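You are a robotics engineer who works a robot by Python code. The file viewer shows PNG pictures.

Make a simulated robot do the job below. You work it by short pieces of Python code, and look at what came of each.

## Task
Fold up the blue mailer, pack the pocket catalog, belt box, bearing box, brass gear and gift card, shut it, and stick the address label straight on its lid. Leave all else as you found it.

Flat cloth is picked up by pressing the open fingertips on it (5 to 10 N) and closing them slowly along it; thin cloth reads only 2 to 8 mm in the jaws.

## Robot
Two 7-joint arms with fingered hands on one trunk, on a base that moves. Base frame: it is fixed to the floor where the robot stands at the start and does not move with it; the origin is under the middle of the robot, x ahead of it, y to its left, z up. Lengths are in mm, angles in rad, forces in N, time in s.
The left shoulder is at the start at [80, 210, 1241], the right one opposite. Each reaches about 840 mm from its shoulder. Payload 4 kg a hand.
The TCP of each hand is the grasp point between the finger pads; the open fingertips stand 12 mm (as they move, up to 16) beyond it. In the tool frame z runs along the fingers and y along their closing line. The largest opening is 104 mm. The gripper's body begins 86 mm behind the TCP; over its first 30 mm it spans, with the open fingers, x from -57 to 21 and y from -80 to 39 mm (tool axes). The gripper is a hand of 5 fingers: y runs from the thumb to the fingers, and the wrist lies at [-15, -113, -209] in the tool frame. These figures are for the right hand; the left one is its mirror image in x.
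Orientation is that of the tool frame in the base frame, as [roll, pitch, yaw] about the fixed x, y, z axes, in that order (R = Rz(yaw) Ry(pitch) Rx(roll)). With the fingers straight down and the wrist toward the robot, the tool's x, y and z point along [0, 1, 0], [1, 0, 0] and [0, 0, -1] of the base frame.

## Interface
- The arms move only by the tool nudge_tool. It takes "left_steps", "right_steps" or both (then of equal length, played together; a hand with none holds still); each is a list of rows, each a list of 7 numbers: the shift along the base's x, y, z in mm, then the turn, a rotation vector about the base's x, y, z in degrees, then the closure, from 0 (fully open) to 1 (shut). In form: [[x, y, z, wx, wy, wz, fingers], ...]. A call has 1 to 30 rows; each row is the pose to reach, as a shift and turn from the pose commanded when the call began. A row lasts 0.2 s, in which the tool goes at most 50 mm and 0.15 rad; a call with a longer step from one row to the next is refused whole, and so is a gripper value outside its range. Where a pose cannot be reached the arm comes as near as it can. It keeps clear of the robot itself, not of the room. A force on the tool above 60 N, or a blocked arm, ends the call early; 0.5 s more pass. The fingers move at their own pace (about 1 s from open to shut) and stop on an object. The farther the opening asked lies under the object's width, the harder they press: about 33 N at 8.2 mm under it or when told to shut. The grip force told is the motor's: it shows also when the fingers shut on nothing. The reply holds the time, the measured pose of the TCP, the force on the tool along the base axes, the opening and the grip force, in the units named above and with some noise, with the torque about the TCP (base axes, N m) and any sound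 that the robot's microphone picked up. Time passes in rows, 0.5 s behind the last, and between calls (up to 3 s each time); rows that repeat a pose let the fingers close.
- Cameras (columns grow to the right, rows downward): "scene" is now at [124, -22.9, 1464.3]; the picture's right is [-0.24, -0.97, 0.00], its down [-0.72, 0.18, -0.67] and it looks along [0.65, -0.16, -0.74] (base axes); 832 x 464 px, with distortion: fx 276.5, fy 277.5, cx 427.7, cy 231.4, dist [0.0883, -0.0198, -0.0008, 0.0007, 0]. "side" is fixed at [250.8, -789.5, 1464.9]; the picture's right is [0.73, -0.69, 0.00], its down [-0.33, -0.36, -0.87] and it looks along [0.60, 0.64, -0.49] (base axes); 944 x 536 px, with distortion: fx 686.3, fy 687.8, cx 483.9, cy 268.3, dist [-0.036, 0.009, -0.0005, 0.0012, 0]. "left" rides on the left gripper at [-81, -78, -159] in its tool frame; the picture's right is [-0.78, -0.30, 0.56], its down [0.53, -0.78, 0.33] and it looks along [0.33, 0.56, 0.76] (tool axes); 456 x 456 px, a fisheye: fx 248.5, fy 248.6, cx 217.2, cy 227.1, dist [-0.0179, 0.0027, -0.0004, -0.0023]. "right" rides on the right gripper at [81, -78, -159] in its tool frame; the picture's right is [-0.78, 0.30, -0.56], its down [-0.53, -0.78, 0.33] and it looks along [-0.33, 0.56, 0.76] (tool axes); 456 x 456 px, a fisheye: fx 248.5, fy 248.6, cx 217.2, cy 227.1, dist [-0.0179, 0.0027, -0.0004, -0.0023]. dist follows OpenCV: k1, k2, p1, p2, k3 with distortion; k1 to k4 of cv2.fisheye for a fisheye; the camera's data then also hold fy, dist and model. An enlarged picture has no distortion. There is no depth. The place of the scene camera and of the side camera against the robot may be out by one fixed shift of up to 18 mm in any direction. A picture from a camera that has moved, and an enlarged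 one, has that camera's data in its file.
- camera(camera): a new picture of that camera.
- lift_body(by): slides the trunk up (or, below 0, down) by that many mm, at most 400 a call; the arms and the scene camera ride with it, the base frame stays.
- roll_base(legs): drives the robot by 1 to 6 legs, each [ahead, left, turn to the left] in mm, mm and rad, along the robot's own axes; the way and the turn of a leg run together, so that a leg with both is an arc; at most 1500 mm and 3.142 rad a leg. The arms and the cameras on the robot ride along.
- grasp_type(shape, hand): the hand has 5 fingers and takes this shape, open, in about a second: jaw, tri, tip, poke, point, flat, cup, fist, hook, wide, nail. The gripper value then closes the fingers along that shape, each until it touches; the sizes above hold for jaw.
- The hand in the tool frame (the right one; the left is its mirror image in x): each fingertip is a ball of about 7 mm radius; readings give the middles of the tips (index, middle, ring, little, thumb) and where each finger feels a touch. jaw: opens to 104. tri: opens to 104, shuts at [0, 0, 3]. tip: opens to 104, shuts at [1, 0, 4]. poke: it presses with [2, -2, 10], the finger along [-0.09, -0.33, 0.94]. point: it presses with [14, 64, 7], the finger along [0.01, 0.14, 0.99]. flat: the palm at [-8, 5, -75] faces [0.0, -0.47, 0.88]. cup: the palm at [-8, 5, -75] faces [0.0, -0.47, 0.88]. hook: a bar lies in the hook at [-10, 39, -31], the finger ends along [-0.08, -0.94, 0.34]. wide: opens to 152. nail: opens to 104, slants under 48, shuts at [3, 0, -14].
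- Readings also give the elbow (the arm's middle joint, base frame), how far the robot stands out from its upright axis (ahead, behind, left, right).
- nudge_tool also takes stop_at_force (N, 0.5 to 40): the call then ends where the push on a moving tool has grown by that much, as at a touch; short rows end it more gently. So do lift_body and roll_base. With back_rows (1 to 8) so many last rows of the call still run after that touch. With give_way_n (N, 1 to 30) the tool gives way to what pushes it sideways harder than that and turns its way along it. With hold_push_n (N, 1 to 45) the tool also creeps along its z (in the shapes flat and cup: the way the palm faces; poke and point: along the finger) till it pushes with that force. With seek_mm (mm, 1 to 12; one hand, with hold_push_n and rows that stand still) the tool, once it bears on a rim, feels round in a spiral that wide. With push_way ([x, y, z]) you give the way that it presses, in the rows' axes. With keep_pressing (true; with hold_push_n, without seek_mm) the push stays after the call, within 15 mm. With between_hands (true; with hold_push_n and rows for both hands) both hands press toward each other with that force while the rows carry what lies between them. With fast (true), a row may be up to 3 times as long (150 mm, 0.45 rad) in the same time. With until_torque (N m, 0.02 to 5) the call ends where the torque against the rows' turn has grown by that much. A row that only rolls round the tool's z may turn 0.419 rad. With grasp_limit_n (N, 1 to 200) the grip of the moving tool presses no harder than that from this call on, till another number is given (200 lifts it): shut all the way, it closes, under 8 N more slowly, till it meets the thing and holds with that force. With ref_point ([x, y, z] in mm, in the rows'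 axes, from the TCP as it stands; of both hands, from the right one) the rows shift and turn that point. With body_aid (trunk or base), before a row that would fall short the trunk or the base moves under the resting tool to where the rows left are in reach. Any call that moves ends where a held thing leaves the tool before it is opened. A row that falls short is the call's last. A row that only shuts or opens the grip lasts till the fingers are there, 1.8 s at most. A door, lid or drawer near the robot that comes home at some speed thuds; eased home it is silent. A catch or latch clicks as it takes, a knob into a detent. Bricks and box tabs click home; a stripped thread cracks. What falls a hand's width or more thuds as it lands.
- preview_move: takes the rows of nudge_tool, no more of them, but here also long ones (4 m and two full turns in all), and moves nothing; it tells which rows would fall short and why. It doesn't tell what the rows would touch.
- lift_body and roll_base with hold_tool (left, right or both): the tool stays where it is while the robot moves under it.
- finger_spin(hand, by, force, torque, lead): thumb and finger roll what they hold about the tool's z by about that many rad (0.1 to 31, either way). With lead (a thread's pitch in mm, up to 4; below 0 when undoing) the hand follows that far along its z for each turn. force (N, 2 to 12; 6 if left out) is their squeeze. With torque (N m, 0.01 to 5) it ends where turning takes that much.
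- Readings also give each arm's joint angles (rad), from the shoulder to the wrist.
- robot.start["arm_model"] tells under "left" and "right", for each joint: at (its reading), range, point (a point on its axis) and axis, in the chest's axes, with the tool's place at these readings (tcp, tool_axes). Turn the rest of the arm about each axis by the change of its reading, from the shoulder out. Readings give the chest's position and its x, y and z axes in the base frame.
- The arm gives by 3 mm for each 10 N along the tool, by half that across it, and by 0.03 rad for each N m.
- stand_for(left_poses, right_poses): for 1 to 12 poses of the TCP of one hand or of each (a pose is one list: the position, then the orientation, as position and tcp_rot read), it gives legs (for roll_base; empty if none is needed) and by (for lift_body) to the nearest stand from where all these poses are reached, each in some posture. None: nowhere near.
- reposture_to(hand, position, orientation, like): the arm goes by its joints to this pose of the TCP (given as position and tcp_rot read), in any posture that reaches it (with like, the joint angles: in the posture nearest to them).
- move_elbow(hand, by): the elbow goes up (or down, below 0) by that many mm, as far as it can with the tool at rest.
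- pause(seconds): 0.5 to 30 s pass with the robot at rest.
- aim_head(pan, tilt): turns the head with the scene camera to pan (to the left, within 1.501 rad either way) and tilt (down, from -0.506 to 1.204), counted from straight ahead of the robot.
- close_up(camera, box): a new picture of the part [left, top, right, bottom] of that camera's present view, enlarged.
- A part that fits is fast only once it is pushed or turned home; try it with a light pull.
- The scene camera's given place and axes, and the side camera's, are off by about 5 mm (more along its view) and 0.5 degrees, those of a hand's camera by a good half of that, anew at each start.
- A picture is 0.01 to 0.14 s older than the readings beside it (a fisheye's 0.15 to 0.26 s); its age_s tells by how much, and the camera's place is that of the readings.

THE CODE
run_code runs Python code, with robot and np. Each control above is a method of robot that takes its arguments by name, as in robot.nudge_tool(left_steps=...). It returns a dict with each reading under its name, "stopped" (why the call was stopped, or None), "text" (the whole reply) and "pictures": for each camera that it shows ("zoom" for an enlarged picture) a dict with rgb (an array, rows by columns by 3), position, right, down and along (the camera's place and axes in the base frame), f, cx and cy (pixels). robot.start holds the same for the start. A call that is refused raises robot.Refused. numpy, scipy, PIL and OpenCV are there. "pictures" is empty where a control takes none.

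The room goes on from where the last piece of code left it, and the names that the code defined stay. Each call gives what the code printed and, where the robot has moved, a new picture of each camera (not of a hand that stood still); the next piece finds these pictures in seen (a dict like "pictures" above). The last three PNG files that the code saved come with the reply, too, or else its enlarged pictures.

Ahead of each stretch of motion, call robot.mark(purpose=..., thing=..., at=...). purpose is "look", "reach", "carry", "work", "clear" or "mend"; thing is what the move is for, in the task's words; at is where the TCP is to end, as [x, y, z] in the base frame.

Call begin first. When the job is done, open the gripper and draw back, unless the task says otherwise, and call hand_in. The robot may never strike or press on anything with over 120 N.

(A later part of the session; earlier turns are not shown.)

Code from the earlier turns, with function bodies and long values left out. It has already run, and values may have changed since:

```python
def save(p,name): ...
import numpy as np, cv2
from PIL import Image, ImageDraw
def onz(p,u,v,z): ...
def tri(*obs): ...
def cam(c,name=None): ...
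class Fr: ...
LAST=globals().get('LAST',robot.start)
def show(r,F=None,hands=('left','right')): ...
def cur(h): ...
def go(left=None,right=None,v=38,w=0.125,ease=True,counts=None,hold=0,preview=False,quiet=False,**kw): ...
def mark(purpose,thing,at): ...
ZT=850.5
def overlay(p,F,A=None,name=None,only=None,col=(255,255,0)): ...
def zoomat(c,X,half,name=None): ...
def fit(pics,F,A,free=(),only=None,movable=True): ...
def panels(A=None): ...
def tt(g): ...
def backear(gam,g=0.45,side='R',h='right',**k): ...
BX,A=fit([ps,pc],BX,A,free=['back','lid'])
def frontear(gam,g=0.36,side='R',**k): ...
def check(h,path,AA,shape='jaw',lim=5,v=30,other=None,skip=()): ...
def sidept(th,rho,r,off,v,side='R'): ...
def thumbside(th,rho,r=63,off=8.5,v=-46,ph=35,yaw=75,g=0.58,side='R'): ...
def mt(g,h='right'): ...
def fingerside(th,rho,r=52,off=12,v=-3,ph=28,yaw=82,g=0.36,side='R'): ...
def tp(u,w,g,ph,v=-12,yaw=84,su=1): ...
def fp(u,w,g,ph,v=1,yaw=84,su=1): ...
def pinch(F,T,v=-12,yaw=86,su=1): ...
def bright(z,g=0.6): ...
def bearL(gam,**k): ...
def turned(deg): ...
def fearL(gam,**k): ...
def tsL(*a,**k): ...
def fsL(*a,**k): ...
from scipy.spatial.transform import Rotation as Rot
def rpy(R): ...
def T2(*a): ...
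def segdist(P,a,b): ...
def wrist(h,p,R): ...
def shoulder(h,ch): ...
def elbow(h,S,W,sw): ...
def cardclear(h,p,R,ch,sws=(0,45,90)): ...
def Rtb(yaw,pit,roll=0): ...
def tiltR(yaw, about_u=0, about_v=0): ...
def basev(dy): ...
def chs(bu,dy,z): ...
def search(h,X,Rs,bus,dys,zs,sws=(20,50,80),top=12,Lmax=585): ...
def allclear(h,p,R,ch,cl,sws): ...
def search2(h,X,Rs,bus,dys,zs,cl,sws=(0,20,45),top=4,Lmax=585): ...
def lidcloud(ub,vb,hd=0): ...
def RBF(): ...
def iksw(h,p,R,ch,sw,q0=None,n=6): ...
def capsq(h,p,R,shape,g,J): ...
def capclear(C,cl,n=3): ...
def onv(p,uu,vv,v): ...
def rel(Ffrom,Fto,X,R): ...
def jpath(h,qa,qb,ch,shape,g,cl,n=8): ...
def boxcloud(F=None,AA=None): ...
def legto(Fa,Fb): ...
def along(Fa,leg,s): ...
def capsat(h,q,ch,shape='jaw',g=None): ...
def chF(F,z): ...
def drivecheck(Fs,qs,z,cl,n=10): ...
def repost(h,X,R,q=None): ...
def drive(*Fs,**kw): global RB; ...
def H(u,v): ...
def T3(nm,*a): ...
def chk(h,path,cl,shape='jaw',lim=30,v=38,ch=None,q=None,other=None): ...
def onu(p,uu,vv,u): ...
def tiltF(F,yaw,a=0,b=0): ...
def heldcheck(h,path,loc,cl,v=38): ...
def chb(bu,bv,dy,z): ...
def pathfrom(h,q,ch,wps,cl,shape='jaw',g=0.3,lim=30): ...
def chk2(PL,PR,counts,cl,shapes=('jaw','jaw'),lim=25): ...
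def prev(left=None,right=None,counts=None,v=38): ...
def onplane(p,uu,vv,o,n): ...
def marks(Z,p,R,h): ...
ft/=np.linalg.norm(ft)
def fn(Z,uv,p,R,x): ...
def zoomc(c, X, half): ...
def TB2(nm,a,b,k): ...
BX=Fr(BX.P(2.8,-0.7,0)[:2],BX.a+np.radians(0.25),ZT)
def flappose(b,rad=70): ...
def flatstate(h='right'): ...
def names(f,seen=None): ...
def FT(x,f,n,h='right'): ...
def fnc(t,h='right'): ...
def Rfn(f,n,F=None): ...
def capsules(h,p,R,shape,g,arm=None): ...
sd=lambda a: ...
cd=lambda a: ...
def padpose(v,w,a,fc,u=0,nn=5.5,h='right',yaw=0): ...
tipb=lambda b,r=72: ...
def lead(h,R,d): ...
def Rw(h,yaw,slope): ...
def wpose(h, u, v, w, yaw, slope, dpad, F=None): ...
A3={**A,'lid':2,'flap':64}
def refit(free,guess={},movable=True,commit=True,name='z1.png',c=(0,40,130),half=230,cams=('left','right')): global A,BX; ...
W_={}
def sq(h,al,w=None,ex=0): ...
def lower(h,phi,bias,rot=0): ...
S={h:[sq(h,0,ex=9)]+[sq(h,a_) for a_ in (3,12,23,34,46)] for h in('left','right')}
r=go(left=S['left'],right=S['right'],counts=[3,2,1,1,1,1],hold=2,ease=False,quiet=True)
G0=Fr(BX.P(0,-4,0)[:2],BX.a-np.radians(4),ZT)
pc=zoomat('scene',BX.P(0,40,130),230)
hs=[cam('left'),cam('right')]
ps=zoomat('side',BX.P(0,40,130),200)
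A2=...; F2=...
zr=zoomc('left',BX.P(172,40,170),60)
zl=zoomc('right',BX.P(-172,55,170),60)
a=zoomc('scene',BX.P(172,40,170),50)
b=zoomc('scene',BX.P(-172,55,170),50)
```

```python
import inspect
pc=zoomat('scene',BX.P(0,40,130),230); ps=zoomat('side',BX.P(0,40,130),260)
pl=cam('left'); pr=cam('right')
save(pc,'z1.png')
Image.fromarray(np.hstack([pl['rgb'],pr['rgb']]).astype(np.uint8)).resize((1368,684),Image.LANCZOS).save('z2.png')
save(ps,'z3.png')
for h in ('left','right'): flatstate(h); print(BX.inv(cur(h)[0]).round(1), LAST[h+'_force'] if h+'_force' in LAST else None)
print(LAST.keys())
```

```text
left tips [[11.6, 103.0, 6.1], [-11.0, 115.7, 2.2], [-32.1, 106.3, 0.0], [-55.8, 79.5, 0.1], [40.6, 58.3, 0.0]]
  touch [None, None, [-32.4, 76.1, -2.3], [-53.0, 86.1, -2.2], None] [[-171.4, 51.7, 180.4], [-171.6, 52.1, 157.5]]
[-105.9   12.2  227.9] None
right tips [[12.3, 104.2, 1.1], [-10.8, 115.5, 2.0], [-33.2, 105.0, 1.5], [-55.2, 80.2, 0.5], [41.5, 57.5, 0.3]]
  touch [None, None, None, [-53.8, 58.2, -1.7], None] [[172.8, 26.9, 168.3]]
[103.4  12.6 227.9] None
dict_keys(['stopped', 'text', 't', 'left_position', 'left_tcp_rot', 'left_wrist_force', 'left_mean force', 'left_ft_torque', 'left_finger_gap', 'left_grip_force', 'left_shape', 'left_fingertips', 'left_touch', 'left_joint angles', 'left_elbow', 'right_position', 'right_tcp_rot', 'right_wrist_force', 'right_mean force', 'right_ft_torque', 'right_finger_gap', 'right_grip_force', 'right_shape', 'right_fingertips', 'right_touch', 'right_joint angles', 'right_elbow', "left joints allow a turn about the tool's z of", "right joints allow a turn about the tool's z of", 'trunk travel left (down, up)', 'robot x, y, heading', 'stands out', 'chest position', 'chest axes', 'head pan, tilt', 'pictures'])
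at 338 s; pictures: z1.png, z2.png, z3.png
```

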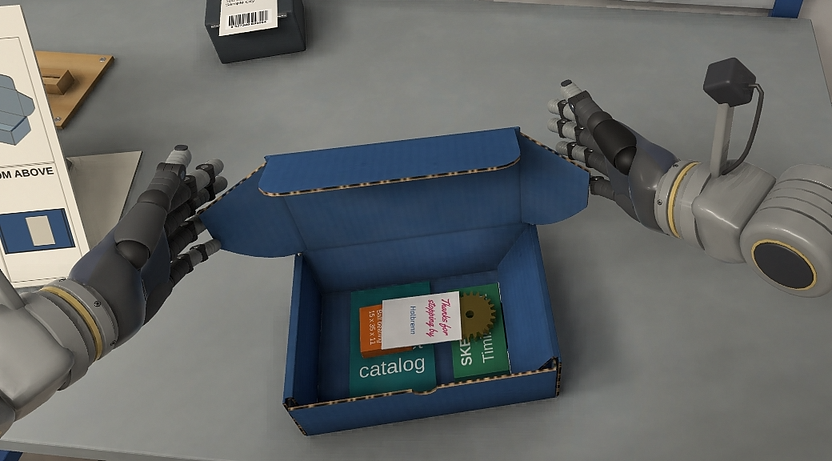

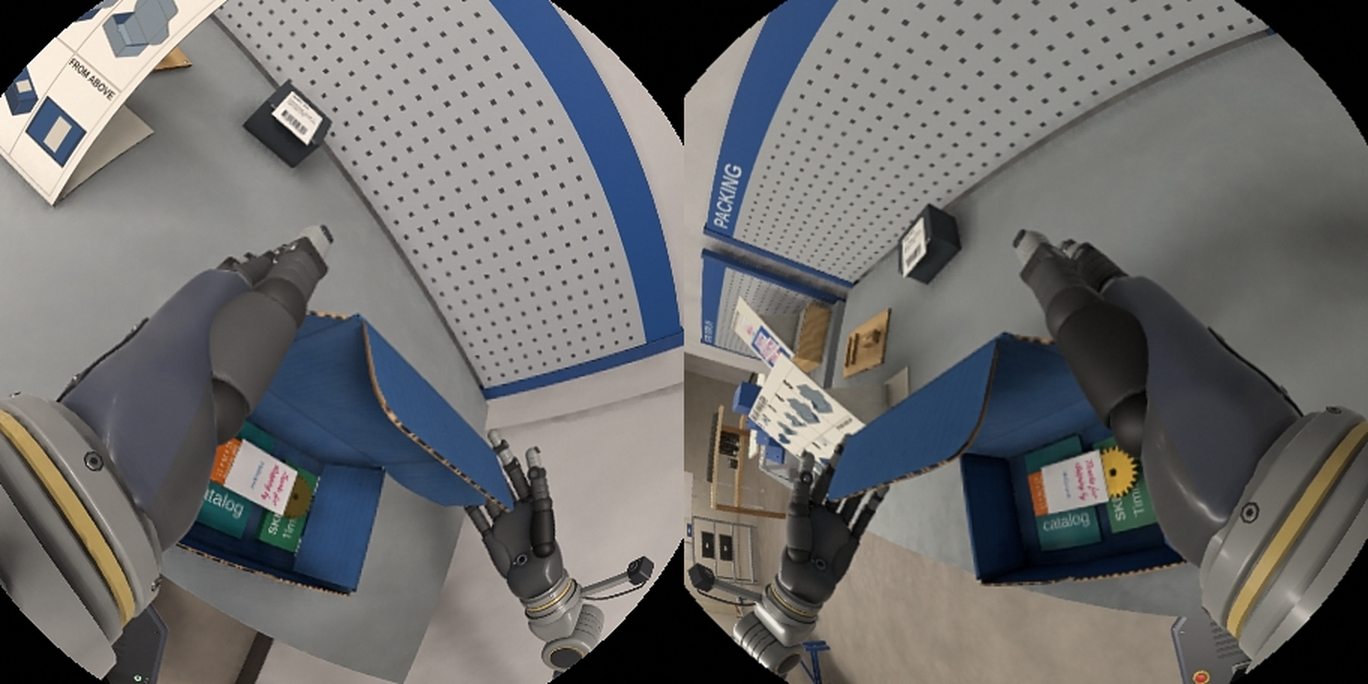

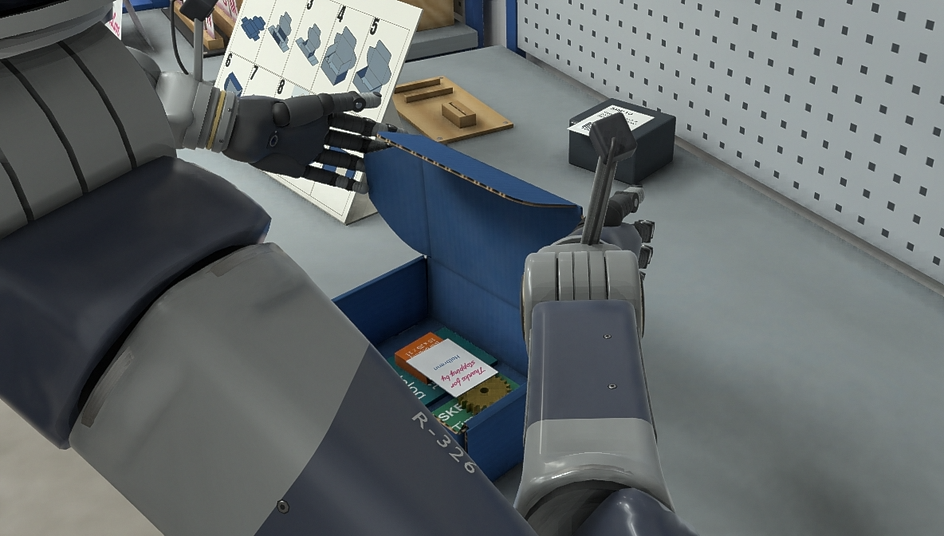

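```python
Pn=panels({**A2,'back':90,'lid':0,'wingR':0,'wingL':0,'flap':0})
for k in ('lid','wingR','flap','sideR','rollR','front'): print(k,np.round(Pn[k],1).tolist())
F3,A3=refit(('back','lid','wingR','wingL','flap'),guess=A2,commit=False)
print(BX.inv(F3.o),np.degrees(F3.a-BX.a),A3)
```

```text
lid [[-110.0, 77.0, 79.5], [110.0, 77.0, 79.5], [110.0, 77.0, 228.5], [-110.0, 77.0, 228.5]]
wingR [[110.0, 77.0, 81.5], [124.0, 77.0, 83.5], [138.0, 77.0, 91.5], [152.0, 77.0, 104.5], [166.0, 77.0, 122.5], [180.0, 77.0, 144.5], [180.0, 77.0, 198.5], [110.0, 77.0, 222.5]]
flap [[-106.0, 77.0, 228.5], [106.0, 77.0, 228.5], [106.0, 77.0, 280.5], [100.0, 77.0, 294.5], [86.0, 77.0, 300.5], [-86.0, 77.0, 300.5], [-100.0, 77.0, 294.5], [-106.0, 77.0, 280.5]]
sideR [[120.5, -78.0, 1.5], [120.5, -78.0, 81.0], [120.5, 78.0, 81.0], [120.5, 78.0, 1.5]]
Traceback (most recent call last):
  File "code171", line 2, in <module>
    for k in ('lid','wingR','flap','sideR','rollR','front'): print(k,np.round(Pn[k],1).tolist())
                                                                              ~~^^^
KeyError: 'rollR'
at 338 s; pictures: none, as the robot has not moved
```

```python
F3,A3=refit(('back','lid','wingR','wingL'),guess=A2,commit=False)
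print(BX.inv(F3.o),np.degrees(F3.a-BX.a),{k:round(float(A3[k]),1) for k in ('back','lid','wingR','wingL')})
BX_old=BX; BX,A=F3,A3
CT={'left':FT(-32.4,76.1,-2.3,'left'),'right':FT(-53.8,58.2,-1.7,'right')}
E0={}
for h in CT:
    p,R=cur(h); E0[h]=BX.inv(p+R@CT[h]); fd=BX.M@(R@ft) if False else BX.inv(BX.o+R@ft)
    print(h,'edge',E0[h].round(1),'yaw',np.degrees(np.arctan2(fd[1],fd[0]*(1 if h=='left' else -1))).round(1),'slope',np.degrees(np.arcsin(-fd[2])).round(1))
Pn=panels(A)
for k in ('lid','wingR','wingL'): print(k,np.round(Pn[k],1).tolist())
```

```text
shift [ -2.3 -10.9] turn -5.08 {'back': np.float64(84.7), 'lid': np.float64(8.6), 'wingR': np.float64(28.6), 'wingL': np.float64(26.9)} inliers 0.27
[ -2.3 -10.9   0. ] -5.080393918885687 {'back': 84.7, 'lid': 8.6, 'wingR': 28.6, 'wingL': 26.9}
left edge [-173.9   47.3  180.4] yaw 85.1 slope 25.1
right edge [171.1  53.1 168.3] yaw 74.7 slope 25.5
lid [[-110.0, 84.3, 79.2], [110.0, 84.3, 79.2], [110.0, 75.8, 227.9], [-110.0, 75.8, 227.9]]
wingR [[110.0, 84.2, 81.2], [122.3, 77.3, 82.8], [134.6, 70.2, 90.4], [146.9, 62.8, 103.0], [159.2, 55.0, 120.6], [171.4, 47.1, 142.1], [171.4, 44.0, 196.1], [110.0, 76.1, 221.9]]
wingL [[-110.0, 84.2, 81.2], [-122.5, 77.7, 82.8], [-135.0, 70.9, 90.4], [-147.5, 63.9, 103.0], [-159.9, 56.5, 120.7], [-172.4, 49.0, 142.3], [-172.4, 45.9, 196.2], [-110.0, 76.1, 221.9]]
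at 338 s; pictures: z1.png
```

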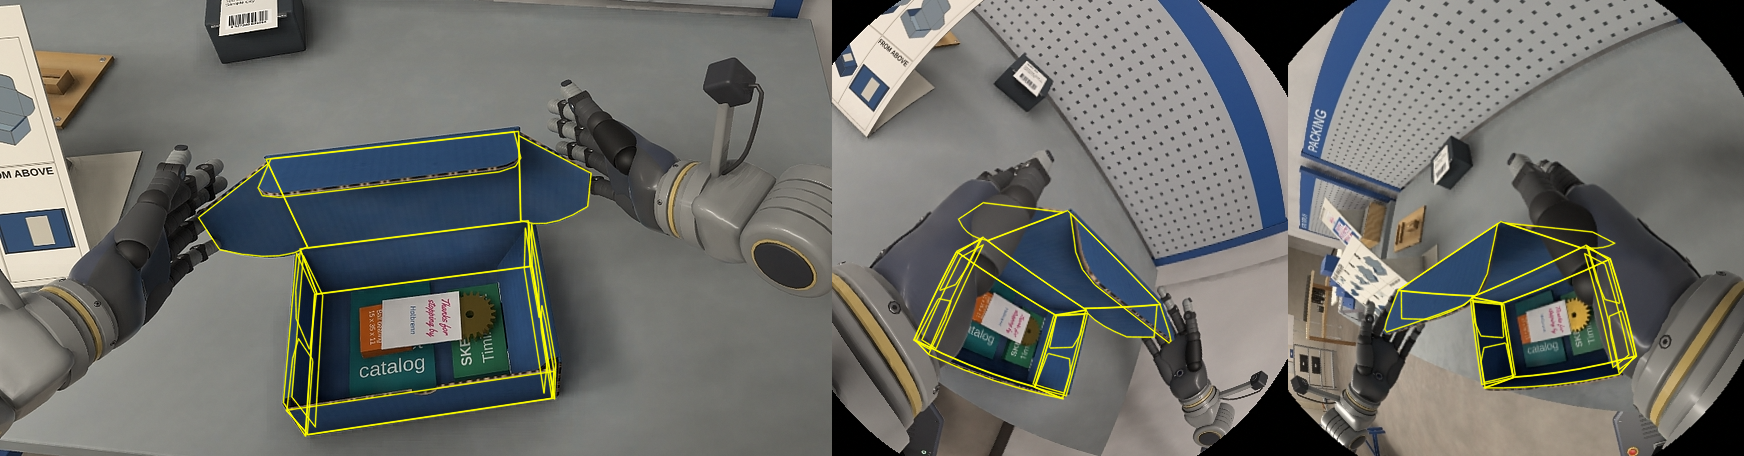

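```python
TIPS=[(12,104,1),(-11,115.5,2),(-32.5,105.5,1),(-55.4,80,0.5)]
Y0={'left':85.1,'right':74.7}; AL0=28.
HG={h:E0[h][:2]-np.array([s*(70*cd(AL0)+1.5*sd(AL0)),-70*sd(AL0)+1.5*cd(AL0)]) for h,s in (('left',-1),('right',1))}
print(HG)
def sq2(h,al,ex=0,dv=0,dw=0):
    s=1 if h=='right' else -1
    yaw=np.interp(al,[AL0,70,96],[Y0[h],92,97]); R=Rw(h,yaw,25.2)
    d=np.array([s*cd(al),-sd(al),0]); n=np.array([s*sd(al),cd(al),0]); hg=np.array([*HG[h],E0[h][2]+dw])+[0,dv,0]
    e=hg+70*d+1.5*n; p=BX.P(e)-R@CT[h]
    pen=[0]
    for t in TIPS:
        c=BX.inv(p+R@FT(*t,h)); 
        if (c-hg)@d>-2: pen.append(1.5+7-(c-hg)@n)
    return p+BX.D(n)*(max(pen)-ex),R,0.0
for al in (28,40,52,64,76,88,96):
    print(al,[BX.inv(sq2(h,al)[0]).round(1).tolist() for h in ('left','right')])
print([BX.inv(cur(h)[0]).round(1).tolist() for h in ('left','right')])
ALS=(36,44,52,60,68,76,84,90,96)
PL=[sq2('left',a) for a in ALS]; PR=[sq2('right',a) for a in ALS]
print(prev(PL,PR,counts=[1]*len(ALS)))
for h in ('left','right'):
    p,R,_=sq2(h,96); print(h,[BX.inv(p+R@FT(*t,h)).round(1).tolist() for t in TIPS+[(41,58,0),(0,0,0),(-15,-167,-62)]])
```

```text
{'left': array([-111.4,   78.9]), 'right': array([108.6,  84.7])}
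28 [[-112.2, 26.5, 229.0], [103.9, 32.9, 228.6]]
40 [[-105.3, 14.7, 229.0], [94.4, 26.4, 228.6]]
52 [[-95.6, 4.4, 229.0], [83.2, 22.0, 228.6]]
64 [[-83.3, -3.8, 229.0], [71.1, 20.4, 228.6]]
76 [[-68.8, -9.0, 229.0], [60.2, 20.0, 228.6]]
88 [[-52.9, -10.9, 229.0], [49.2, 19.9, 228.6]]
96 [[-42.5, -10.2, 229.0], [42.3, 20.7, 228.6]]
[[-105.2, 13.8, 227.9], [103.3, 32.7, 227.9]]
every row is in reach
left fingertips at the last pose, as now bent (base frame): [[731.0, -93.0, 1058.0], [733.0, -89.0, 1033.0], [714.0, -93.0, 1018.0], [682.0, -95.0, 1008.0], [703.0, -91.0, 1104.0]]
right fingertips at the last pose, as now bent (base frame): [[768.0, -316.0, 1058.0], [769.0, -316.0, 1033.0], [750.0, -314.0, 1017.0], [719.0, -309.0, 1008.0], [739.0, -315.0, 1104.0]]
left [[-118.2, 52.2, 208.7], [-117.2, 53.0, 183.0], [-116.0, 34.8, 167.8], [-112.5, 2.1, 158.0], [-115.6, 23.0, 254.6], [-107.1, -46.4, 242.1], [-149.4, -210.2, 299.7]]
right [[118.0, 83.2, 208.4], [117.1, 83.9, 182.6], [115.8, 65.7, 167.4], [112.3, 33.1, 157.6], [115.4, 54.0, 254.2], [106.9, -15.4, 241.8], [149.2, -179.3, 299.3]]
at 338 s; pictures: scene, side
```

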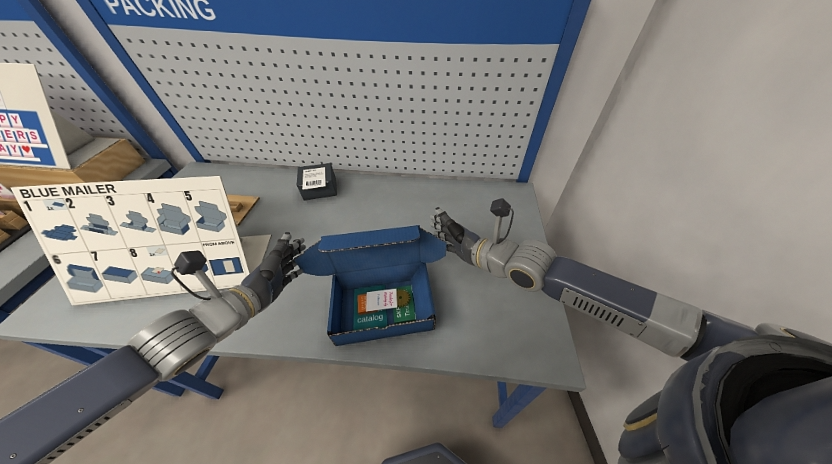

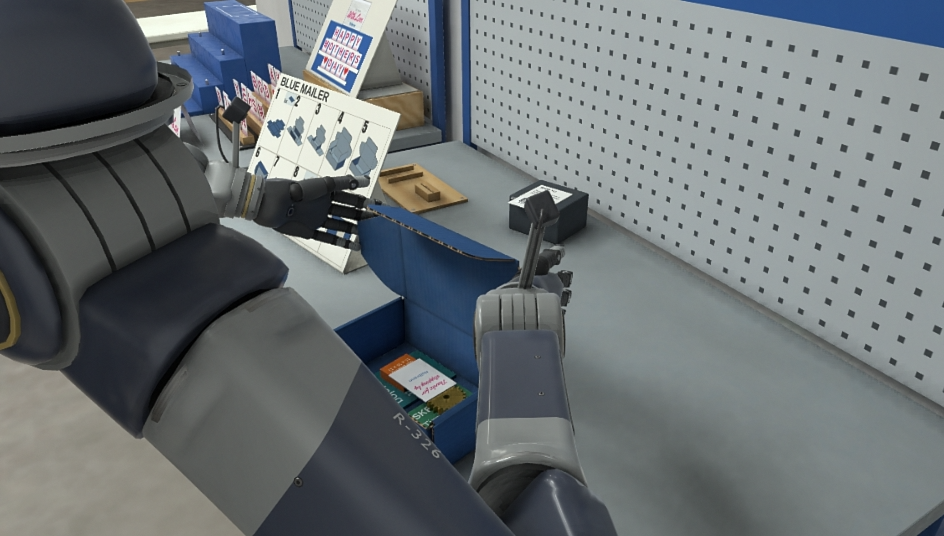

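```python
def sq2(h,al,ex=0,dv=0,dw=-1):
    s=1 if h=='right' else -1
    yaw=np.interp(al,[AL0,70,96],[Y0[h],92,97]); R=Rw(h,yaw,25.2)
    d=np.array([s*cd(al),-sd(al),0]); n=np.array([s*sd(al),cd(al),0]); hg=np.array([*HG[h],E0[h][2]+dw])+[0,dv,0]
    e=hg+70*d+1.5*n; p=BX.P(e)-R@CT[h]
    pen=[0]
    for t in TIPS:
        c=BX.inv(p+R@FT(*t,h)); 
        if -2<(c-hg)@d<70: pen.append(1.5+7-(c-hg)@n)
    return p+BX.D(n)*(max(pen)-ex),R,0.0
for al in (28,40,52,64,76,88,96):
    print(al,[BX.inv(sq2(h,al)[0]).round(1).tolist() for h in ('left','right')])
ALS=(33,39,46,53,60,65,68)
PL=[sq2('left',a,1) for a in ALS]; PR=[sq2('right',a,1) for a in ALS]
t=prev(PL,PR,counts=[1]*len(ALS)); print(t[:60])
if 'every row' in t:
    robot.mark(purpose='work',thing='lid wings of the blue mailer',at=[float(x) for x in PR[-1][0]])
    r=go(left=PL,right=PR,counts=[1]*len(ALS),ease=False,quiet=True)
    show(r,BX)
    for h in ('left','right'): flatstate(h)
    F3,A3=refit(('back','lid','wingR','wingL'),guess={'wingR':66,'wingL':66},commit=False)
    print({k:round(float(A3[k]),1) for k in ('back','lid','wingR','wingL')})
```

```text
28 [[-105.7, 14.3, 228.0], [103.9, 32.9, 227.6]]
40 [[-96.7, 4.4, 228.0], [94.4, 26.4, 227.6]]
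52 [[-85.3, -3.6, 228.0], [83.2, 22.0, 227.6]]
64 [[-72.2, -9.2, 228.0], [71.1, 20.4, 227.6]]
76 [[-59.9, -11.3, 228.0], [60.2, 20.0, 227.6]]
88 [[-49.1, -11.0, 228.0], [49.2, 19.9, 227.6]]
96 [[-42.5, -10.2, 228.0], [42.3, 20.7, 227.6]]
every row is in reach
left fingertips at the last pose, as n
t 340.9 stopped: None
  left tcp [-65.7 -11.1 228.9] F [-1.7 -0.4 -0.4] T [-0.03, 0.04, 0.09] gap 0.0 grip 0.1 q [1.39, 0.79, -1.99, 2.0, 0.25, -0.48, 2.27]
  right tcp [ 64.4  19.4 227. ] F [1.1 0.6 1. ] T [0.03, -0.13, 0.06] gap 95.9 grip 0.1 q [1.62, 0.36, -2.01, 2.01, 0.13, -0.66, 1.99]
   | left_touch: [-, -, [32.1, 71.9, -37.5], -, -]
   | right_touch: [-, -, -, [-52.5, 51.8, -54.4], -]
   | left joints allow a turn about the tool's z of: [6.283, -2.793]
   | right joints allow a turn about the tool's z of: [1.92, -0.524]
left tips [[11.6, 103.0, 6.1], [-11.0, 115.7, 2.2], [-32.1, 106.3, 0.0], [-54.9, 82.0, 3.2], [40.6, 58.3, 0.0]]
  touch [None, None, [-32.1, 76.7, 1.6], None, None] [[-132.3, 15.7, 179.2]]
right tips [[12.3, 104.2, 1.1], [-10.8, 115.5, 2.0], [-33.2, 105.0, 1.5], [-55.7, 81.2, -7.6], [41.5, 57.5, 0.3]]
  touch [None, None, None, [-52.5, 51.0, -3.9], None] [[136.3, 14.3, 170.5]]
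shift [ 8.5 -0.1] turn 1.57 {'back': np.float64(83.5), 'lid': np.float64(8.9), 'wingR': np.float64(78.5), 'wingL': np.float64(70.9)} inliers 0.22
{'back': 83.5, 'lid': 8.9, 'wingR': 78.5, 'wingL': 70.9}
at 341 s; pictures: scene, right, left, side, z1.png
```

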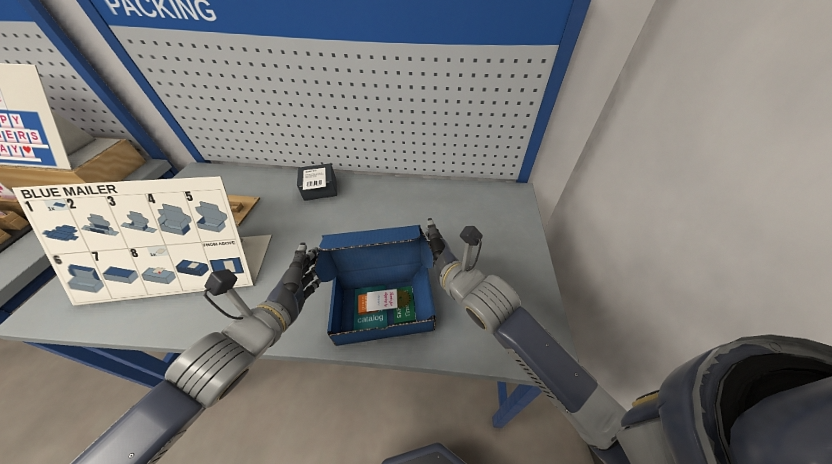

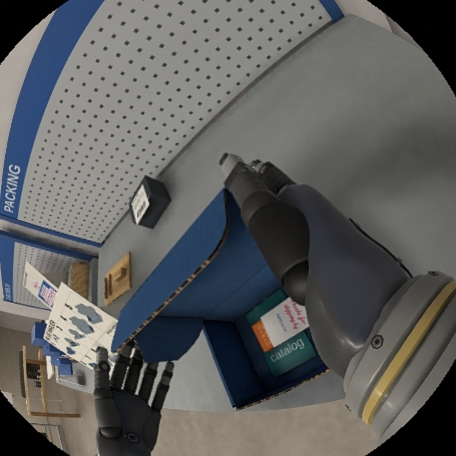

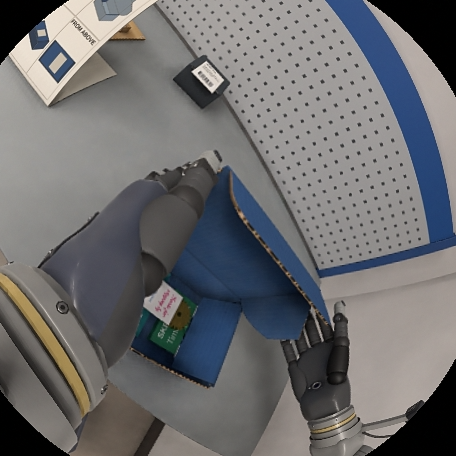

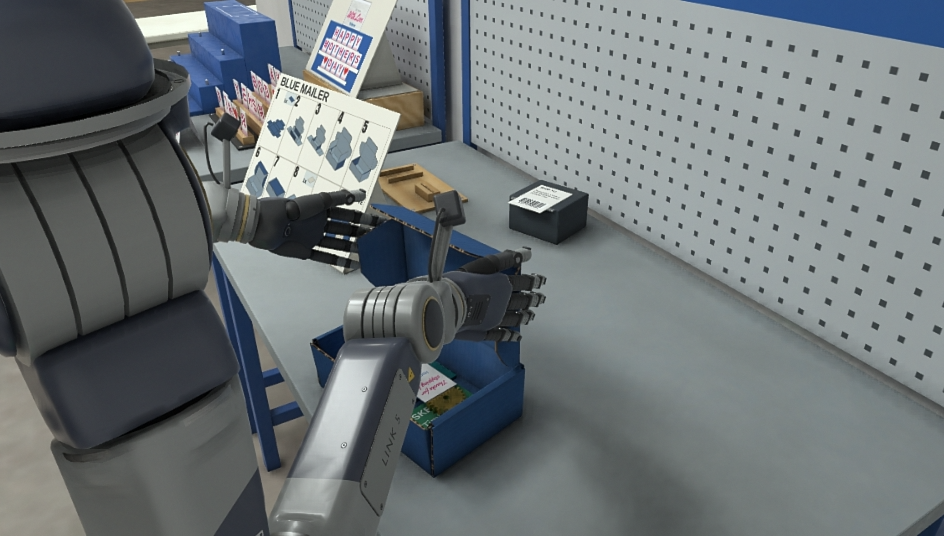

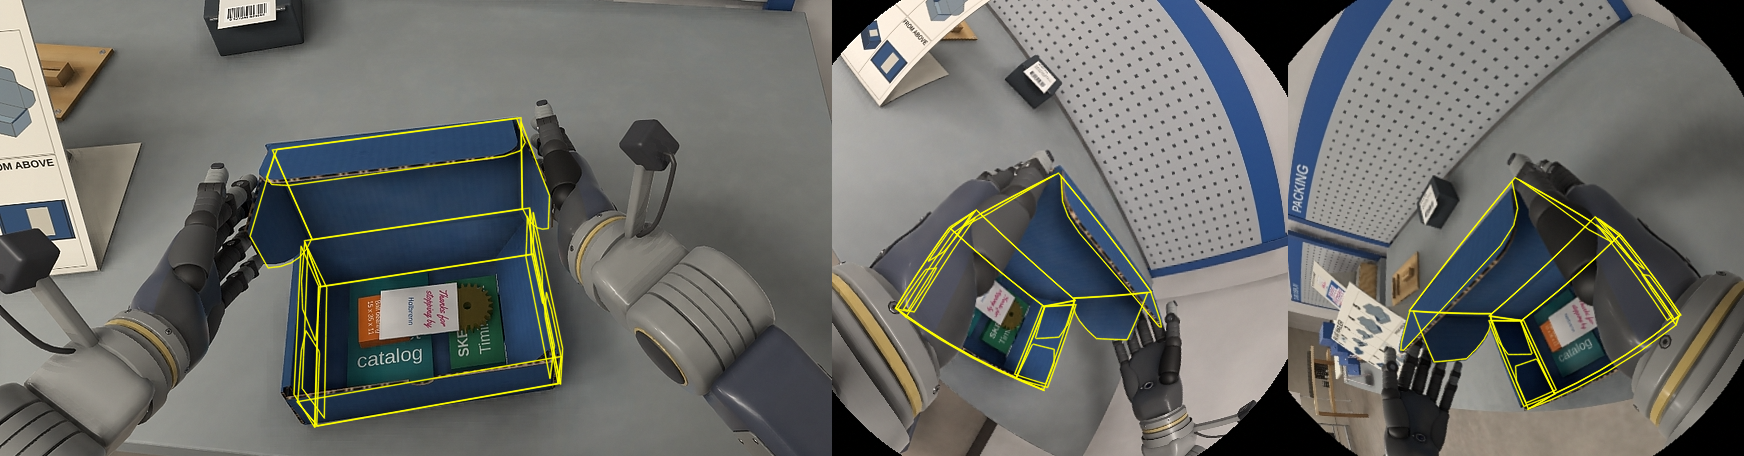

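```python
ALS=(73,79,85,90,94,96)
PL=[sq2('left',a,1) for a in ALS]; PR=[sq2('right',a,1) for a in ALS]
t=prev(PL,PR,counts=[1]*len(ALS)); print(t[:60])
if 'every row' in t:
    robot.mark(purpose='work',thing='lid wings of the blue mailer',at=[float(x) for x in PR[-1][0]])
    r=go(left=PL,right=PR,counts=[1]*len(ALS),ease=False,quiet=True)
    show(r,BX)
    for h in ('left','right'): flatstate(h)
    F3,A3=refit(('back','lid','wingR','wingL'),guess={'wingR':94,'wingL':94},commit=False,movable=False)
    print({k:round(float(A3[k]),1) for k in ('back','lid','wingR','wingL')})
```

```text
every row is in reach
left fingertips at the last pose, as n
t 343.1 stopped: None
  left tcp [-39.8 -10.  226.8] F [-2.  -1.1  0.4] T [-0.02, 0.12, 0.19] gap 96.0 grip 0.1 q [1.43, 0.54, -2.04, 2.04, -0.04, -0.66, 2.32]
  right tcp [ 41.5  20.6 228.2] F [ 4.6 -1.5  0.3] T [0.02, -0.19, -0.08] gap 95.9 grip 0.1 q [1.56, 0.24, -2.05, 2.0, -0.21, -0.77, 2.21]
   | left_touch: [-, [12.3, 102.8, -14.9], [33.0, 95.8, -21.6], -, -]
   | right_touch: [-, -, [-32.7, 96.5, -22.1], [-52.3, 57.4, -48.7], [27.2, 28.1, -56.9]]
   | left joints allow a turn about the tool's z of: [0.524, -1.92]
   | right joints allow a turn about the tool's z of: [0.873, -0.524]
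left tips [[12.1, 102.0, 0.2], [-10.6, 115.4, 1.2], [-32.9, 106.9, -1.1], [-55.2, 79.7, 3.2], [40.6, 58.3, 0.0]]
  touch [None, [-12.3, 114.6, 6.9], [-33.0, 105.2, 4.3], None, None] [[-110.3, 52.3, 181.2], [-110.7, 35.0, 166.3]]
right tips [[12.3, 104.2, 1.1], [-11.9, 114.3, 0.6], [-31.3, 106.3, -1.0], [-55.8, 81.8, -8.1], [41.5, 57.5, 0.3]]
  touch [None, None, [-32.7, 105.6, 3.6], [-52.3, 58.6, -1.5], [27.2, 28.9, 5.1]] [[112.6, 65.5, 166.7], [111.2, 14.4, 169.0], [105.7, 22.2, 253.6]]
shift [-5.1  0. ] turn 0.0 {'back': np.float64(90.7), 'lid': np.float64(0.3), 'wingR': np.float64(95.1), 'wingL': np.float64(97.4)} inliers 0.21
{'back': 90.7, 'lid': 0.3, 'wingR': 95.1, 'wingL': 97.4}
at 343 s; pictures: scene, right, left, side, z1.png
```

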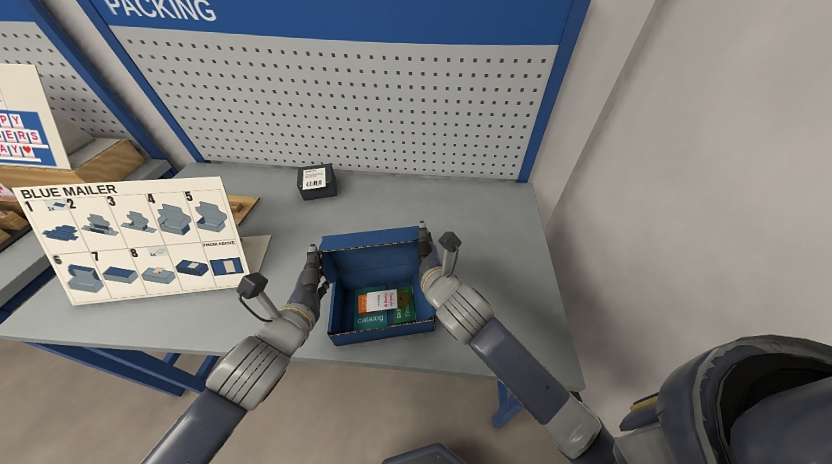

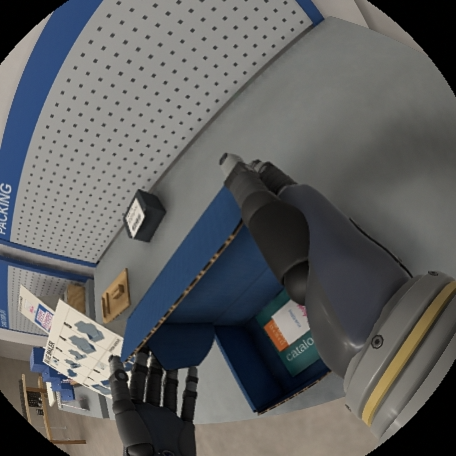

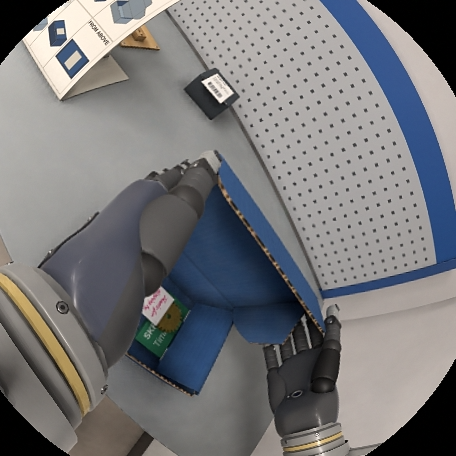

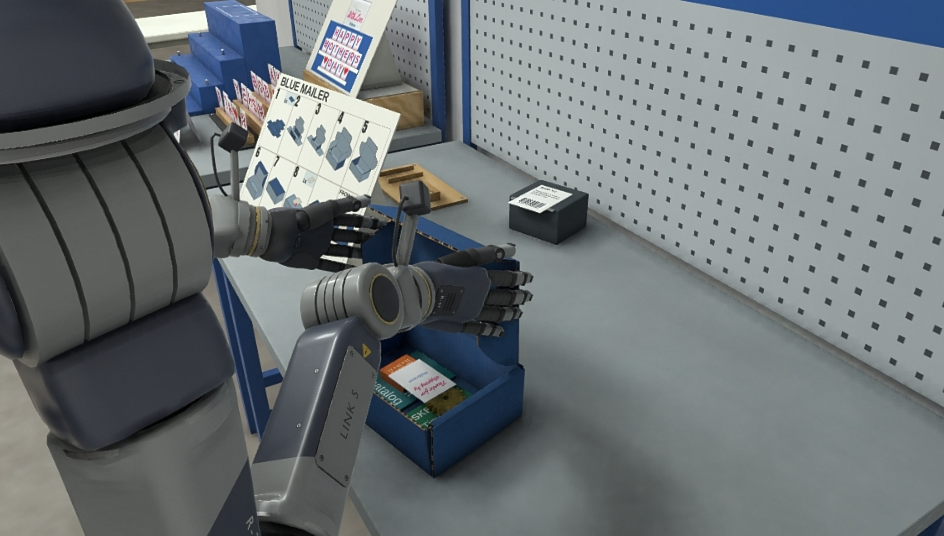

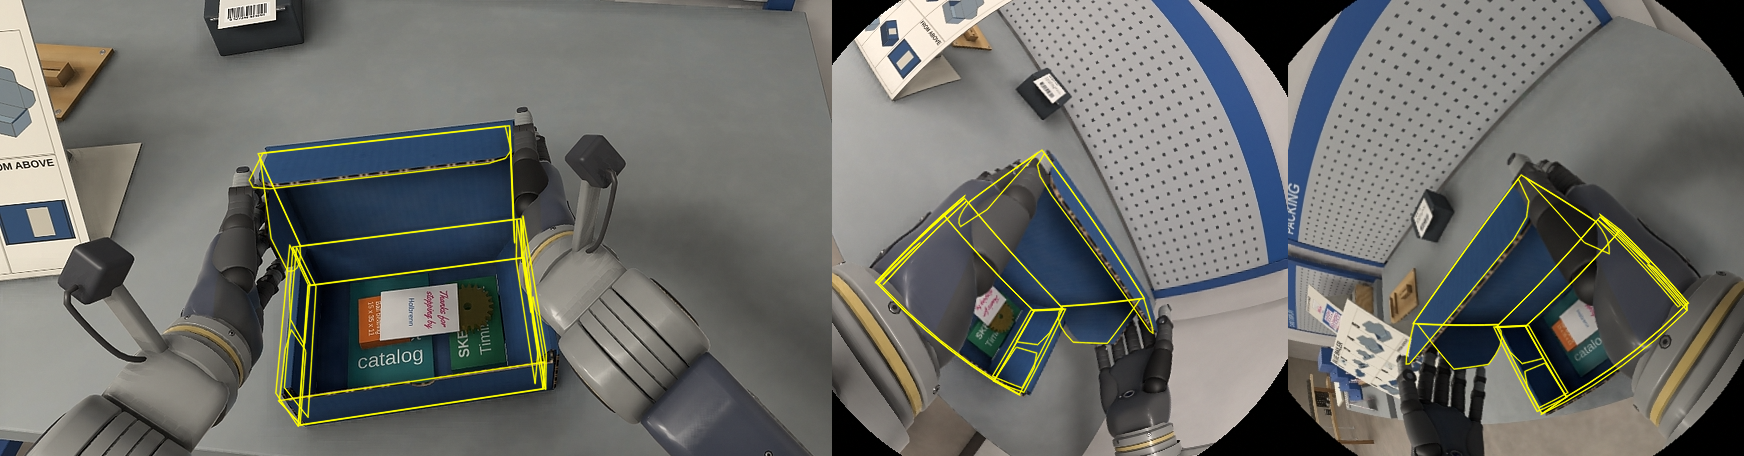

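```python
S0={h:sq2(h,96,1) for h in ('left','right')}
def low2(h,dl,rot,ex=1.5,bias=0):
    # lid turned forward by dl about its hinge; the hand turns by rot about the grip centre
    p,R,_=S0[h]; s=1 if h=='right' else -1
    C0=np.array([45.,178.]); Hh=np.array([84.,80.]); Hn=np.array([np.interp(dl,[0,25],[84,79]),80]); th=np.radians(dl)
    r2=np.array([[np.cos(th),-np.sin(th)],[np.sin(th),np.cos(th)]])@(C0-Hh); C=Hn+r2*(1-bias/np.linalg.norm(r2))
    Rx=Rot.from_rotvec(np.radians(rot)*BX.D([1,0,0])).as_matrix(); c0=BX.P(s*110,*C0)
    return BX.P(s*(110-ex),*C)+Rx@(p-c0),Rx@R,0.0
for fr in (1,0.7,0.5,0):
    DL=(5,10,15,20,25,30,35,40,45)
    PL=[low2('left',d,d*fr) for d in DL]; PR=[low2('right',d,d*fr) for d in DL]
    print(fr,prev(PL,PR,counts=[1]*len(DL))[:700].split('left fingertips')[0])
```

```text
1 left hand would fall short: row 4, 5, 6, 7, 8, 9, 10 (row 4: joint 1, 3, 7 at its end (1 is at the shoulder); short by 11.0 mm and 0.052 rad; another posture of the arm reaches the last pose; with body_aid the robot looks for a place from which the rows are in reach)
right hand would fall short: row 4, 5, 6, 7, 8, 9, 10 (row 4: joint 1, 3, 7 at its end (1 is at the shoulder); short by 9.0 mm and 0.052 rad; another posture of the arm reaches the last pose; with body_aid the robot looks for a place from which the rows are in reach)

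0.7 left hand would fall short: row 5, 6, 7, 8, 9, 10 (row 5: joint 1, 3, 7 at its end (1 is at the shoulder); short by 13.0 mm and 0.052 rad; another posture of the arm reaches the last pose; with body_aid the robot looks for a place from which the rows are in reach)
right hand would fall short: row 5, 6, 7, 8, 9, 10 (row 5: joint 3, 7 at its end (1 is at the shoulder); short by 11.0 mm and 0.052 rad; another posture of the arm reaches the last pose; with body_aid the robot looks for a place from which the rows are in reach)

0.5 left hand would fall short: row 6, 7, 8, 9, 10 (row 6: joint 1, 3, 7 at its end (1 is at the shoulder); short by 13.0 mm and 0.035 rad; another posture of the arm reaches the last pose; with body_aid the robot looks for a place from which the rows are in reach)
right hand would fall short: row 6, 7, 8, 9, 10 (row 6: joint 3, 7 at its end (1 is at the shoulder); short by 12.0 mm and 0.035 rad; another posture of the arm reaches the last pose; with body_aid the robot looks for a place from which the rows are in reach)

0 every row is in reach
at 343 s; pictures: scene, side
```

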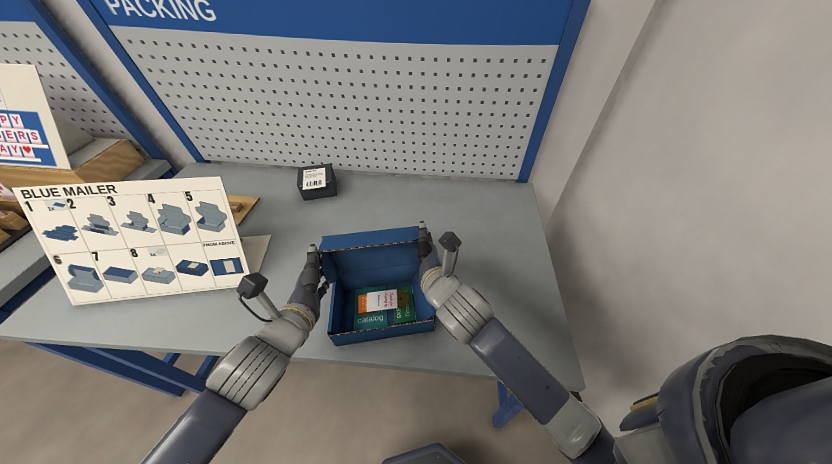

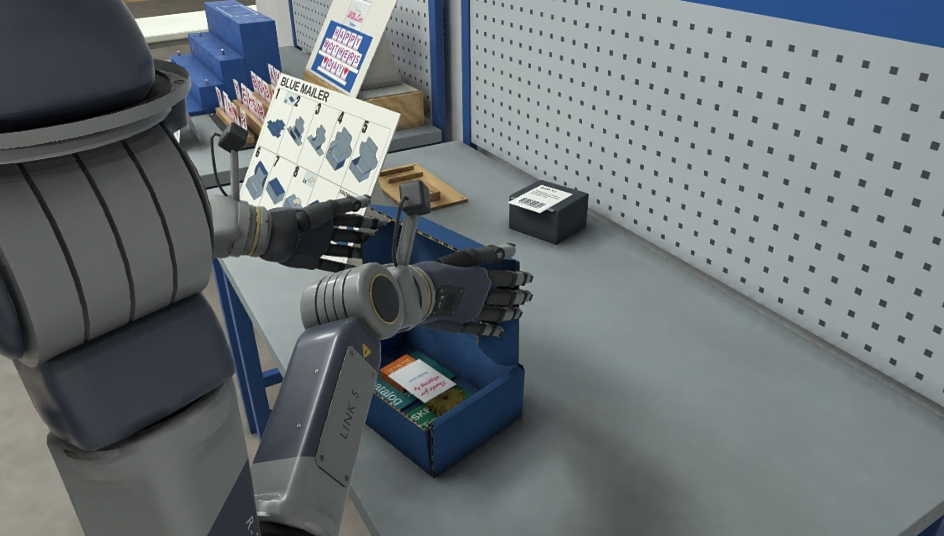

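```python
CG={'left':np.array([48.,180.]),'right':np.array([66.,168.])}
def low3(h,dl,rot,k=1,ex=2,bias=0,out=0):
    p,R,_=S0[h]; s=1 if h=='right' else -1
    C0=CG[h]; Hh=np.array([84.,80.]); Hn=np.array([np.interp(dl,[0,25],[84,79]),80]); th=np.radians(dl)
    r2=np.array([[np.cos(th),-np.sin(th)],[np.sin(th),np.cos(th)]])@(C0-Hh); C=Hn+r2*(1-bias/np.linalg.norm(r2))
    Q=Rot.from_rotvec(np.radians(rot)*BX.D([1,0,0])).as_matrix()@Rot.from_rotvec(np.radians(3*k*s)*BX.D([0,1,0])).as_matrix()@Rot.from_rotvec(np.radians(2*k*s)*BX.D([0,0,1])).as_matrix()
    c0=BX.P(s*111,*C0)
    return BX.P(s*(111-ex*k+out),*C)+Q@(p-c0),Q@R,0.0
DL=(1,3,6,10,15,20,25,30,35,39,43,45)
mk=lambda h:[low3(h,d,d*8/45,k=min(1,(i+1)/2),bias=2*min(1,d/20)) for i,d in enumerate(DL)]
PL,PR=mk('left'),mk('right')
for h,P in (('left',PL),('right',PR)):
    p,R,_=P[-1]; print(h,[BX.inv(p+R@FT(*t,h)).round(1).tolist() for t in TIPS+[(41,58,0),(27,29,5),(0,0,0),(-15,-167,-62)]])
t=prev(PL,PR,counts=[1]*len(DL)); print(t[:300])
if 'every row' in t:
    robot.mark(purpose='work',thing='lid of the blue mailer',at=[float(x) for x in PR[-1][0]])
    r=go(left=PL,right=PR,counts=[1]*len(DL),ease=False,quiet=True)
    show(r,BX)
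    for h in ('left','right'): flatstate(h)
    pc=zoomat('scene',BX.P(0,0,100),200); ps=zoomat('side',BX.P(0,0,100),200); save(pc,'z1.png'); save(ps,'z2.png')
```

```text
left [[-116.5, -14.7, 152.1], [-114.2, -10.4, 126.9], [-112.8, -26.3, 109.3], [-109.9, -57.4, 95.1], [-117.3, -50.0, 193.5], [-109.5, -81.4, 189.2], [-110.6, -117.3, 171.8], [-161.5, -285.7, 203.6]]
right [[116.4, 17.6, 169.5], [114.2, 21.8, 144.2], [112.8, 5.9, 126.7], [109.9, -25.2, 112.5], [117.3, -17.8, 210.8], [109.5, -49.1, 206.5], [110.5, -85.1, 189.1], [161.5, -253.4, 221.0]]
left hand would fall short: row 11, 12, 13 (row 11: joint 1, 3 at its end (1 is at the shoulder); short by 9.0 mm and 0.017 rad; another posture of the arm reaches the last pose; with body_aid the robot looks for a place from which the rows are in reach)
right hand would fall short: row 11, 12, 13 (
at 343 s; pictures: scene, side
```

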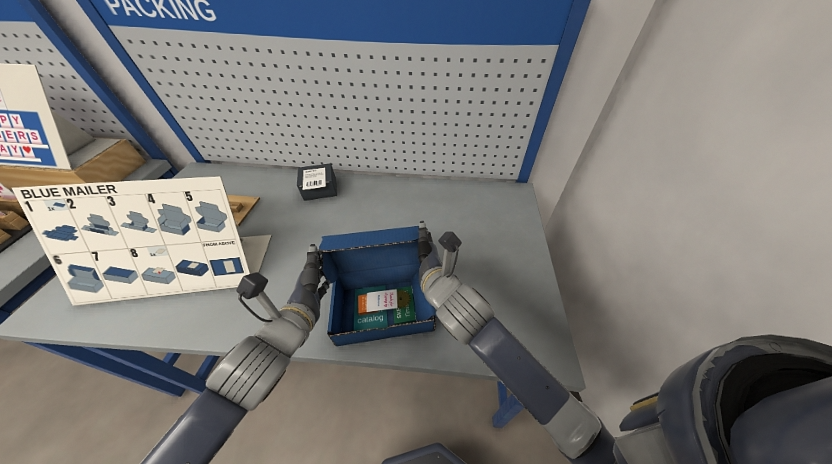

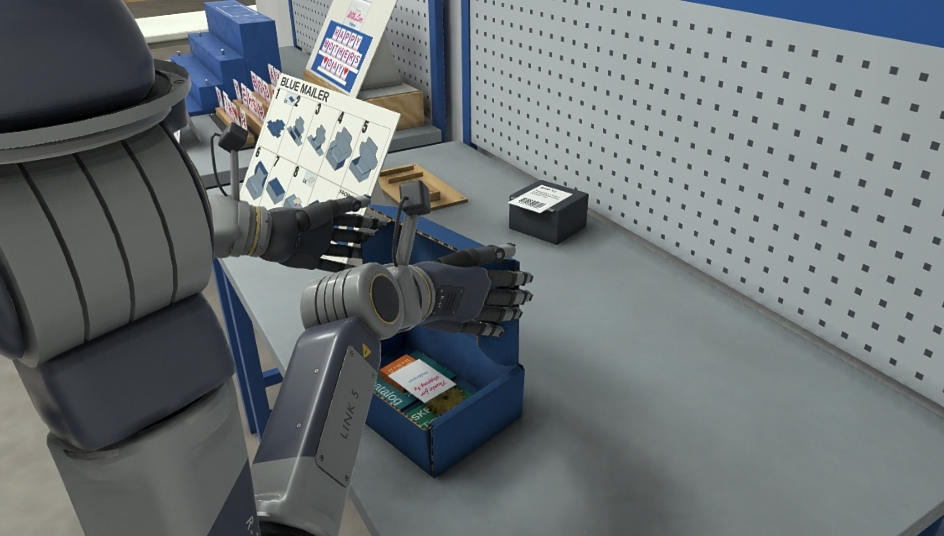

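```python
done=False
for rt in (4,2,0,-3):
    mk=lambda h:[low3(h,d,d*rt/45,k=min(1,(i+1)/2),bias=2*min(1,d/20)) for i,d in enumerate(DL)]
    PL,PR=mk('left'),mk('right')
    t=prev(PL,PR,counts=[1]*len(DL)); print(rt,t[:120])
    if 'every row' in t: done=True; break
if done:
    RT=rt
    robot.mark(purpose='work',thing='lid of the blue mailer',at=[float(x) for x in PR[-1][0]])
    r=go(left=PL,right=PR,counts=[1]*len(DL),ease=False,quiet=True)
    show(r,BX)
    for h in ('left','right'): flatstate(h)
    pc=zoomat('scene',BX.P(0,0,100),200); ps=zoomat('side',BX.P(0,0,100),200); save(pc,'z1.png'); save(ps,'z2.png')
```

```text
4 every row is in reach
left fingertips at the last pose, as now bent (base frame): [[665.0, -87.0, 1002.0], [668.0, -90.0
t 346.5 stopped: None
  left tcp [-43.1 -78.8 170.2] F [-1.3 -0.3 -0.5] T [-0.02, 0.04, 0.09] gap 0.2 grip 0.0 q [1.8, 0.69, -2.56, 1.99, -0.74, -0.33, 2.97]
  right tcp [ 43.1 -46.4 187.2] F [0.6 1.1 0.1] T [0.04, -0.09, -0.04] gap 95.9 grip 0.0 q [1.69, 0.56, -2.54, 2.0, -0.81, -0.65, 3.02]
   | left_touch: [[-14.0, 96.8, -17.1], -, -, -, -]
   | right_touch: [-, -, [-31.9, 94.7, -19.0], -, -]
   | left joints allow a turn about the tool's z of: [0.0, -3.142]
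   | right joints allow a turn about the tool's z of: [2.094, 0.0]
left tips [[12.1, 104.6, 4.1], [-11.1, 116.0, -3.1], [-33.4, 105.3, 1.1], [-54.4, 79.8, 1.9], [40.6, 58.3, 0.0]]
  touch [[14.0, 108.3, 7.8], None, None, None, None] [[-108.7, -7.0, 150.1]]
right tips [[12.3, 104.2, 1.1], [-11.6, 115.4, 1.6], [-32.3, 105.2, 1.7], [-54.4, 79.3, 0.5], [41.5, 57.5, 0.3]]
  touch [None, None, [-31.9, 105.5, 7.1], None, None] [[105.5, 6.9, 127.0]]
at 347 s; pictures: scene, right, left, side, z1.png, z2.png
```

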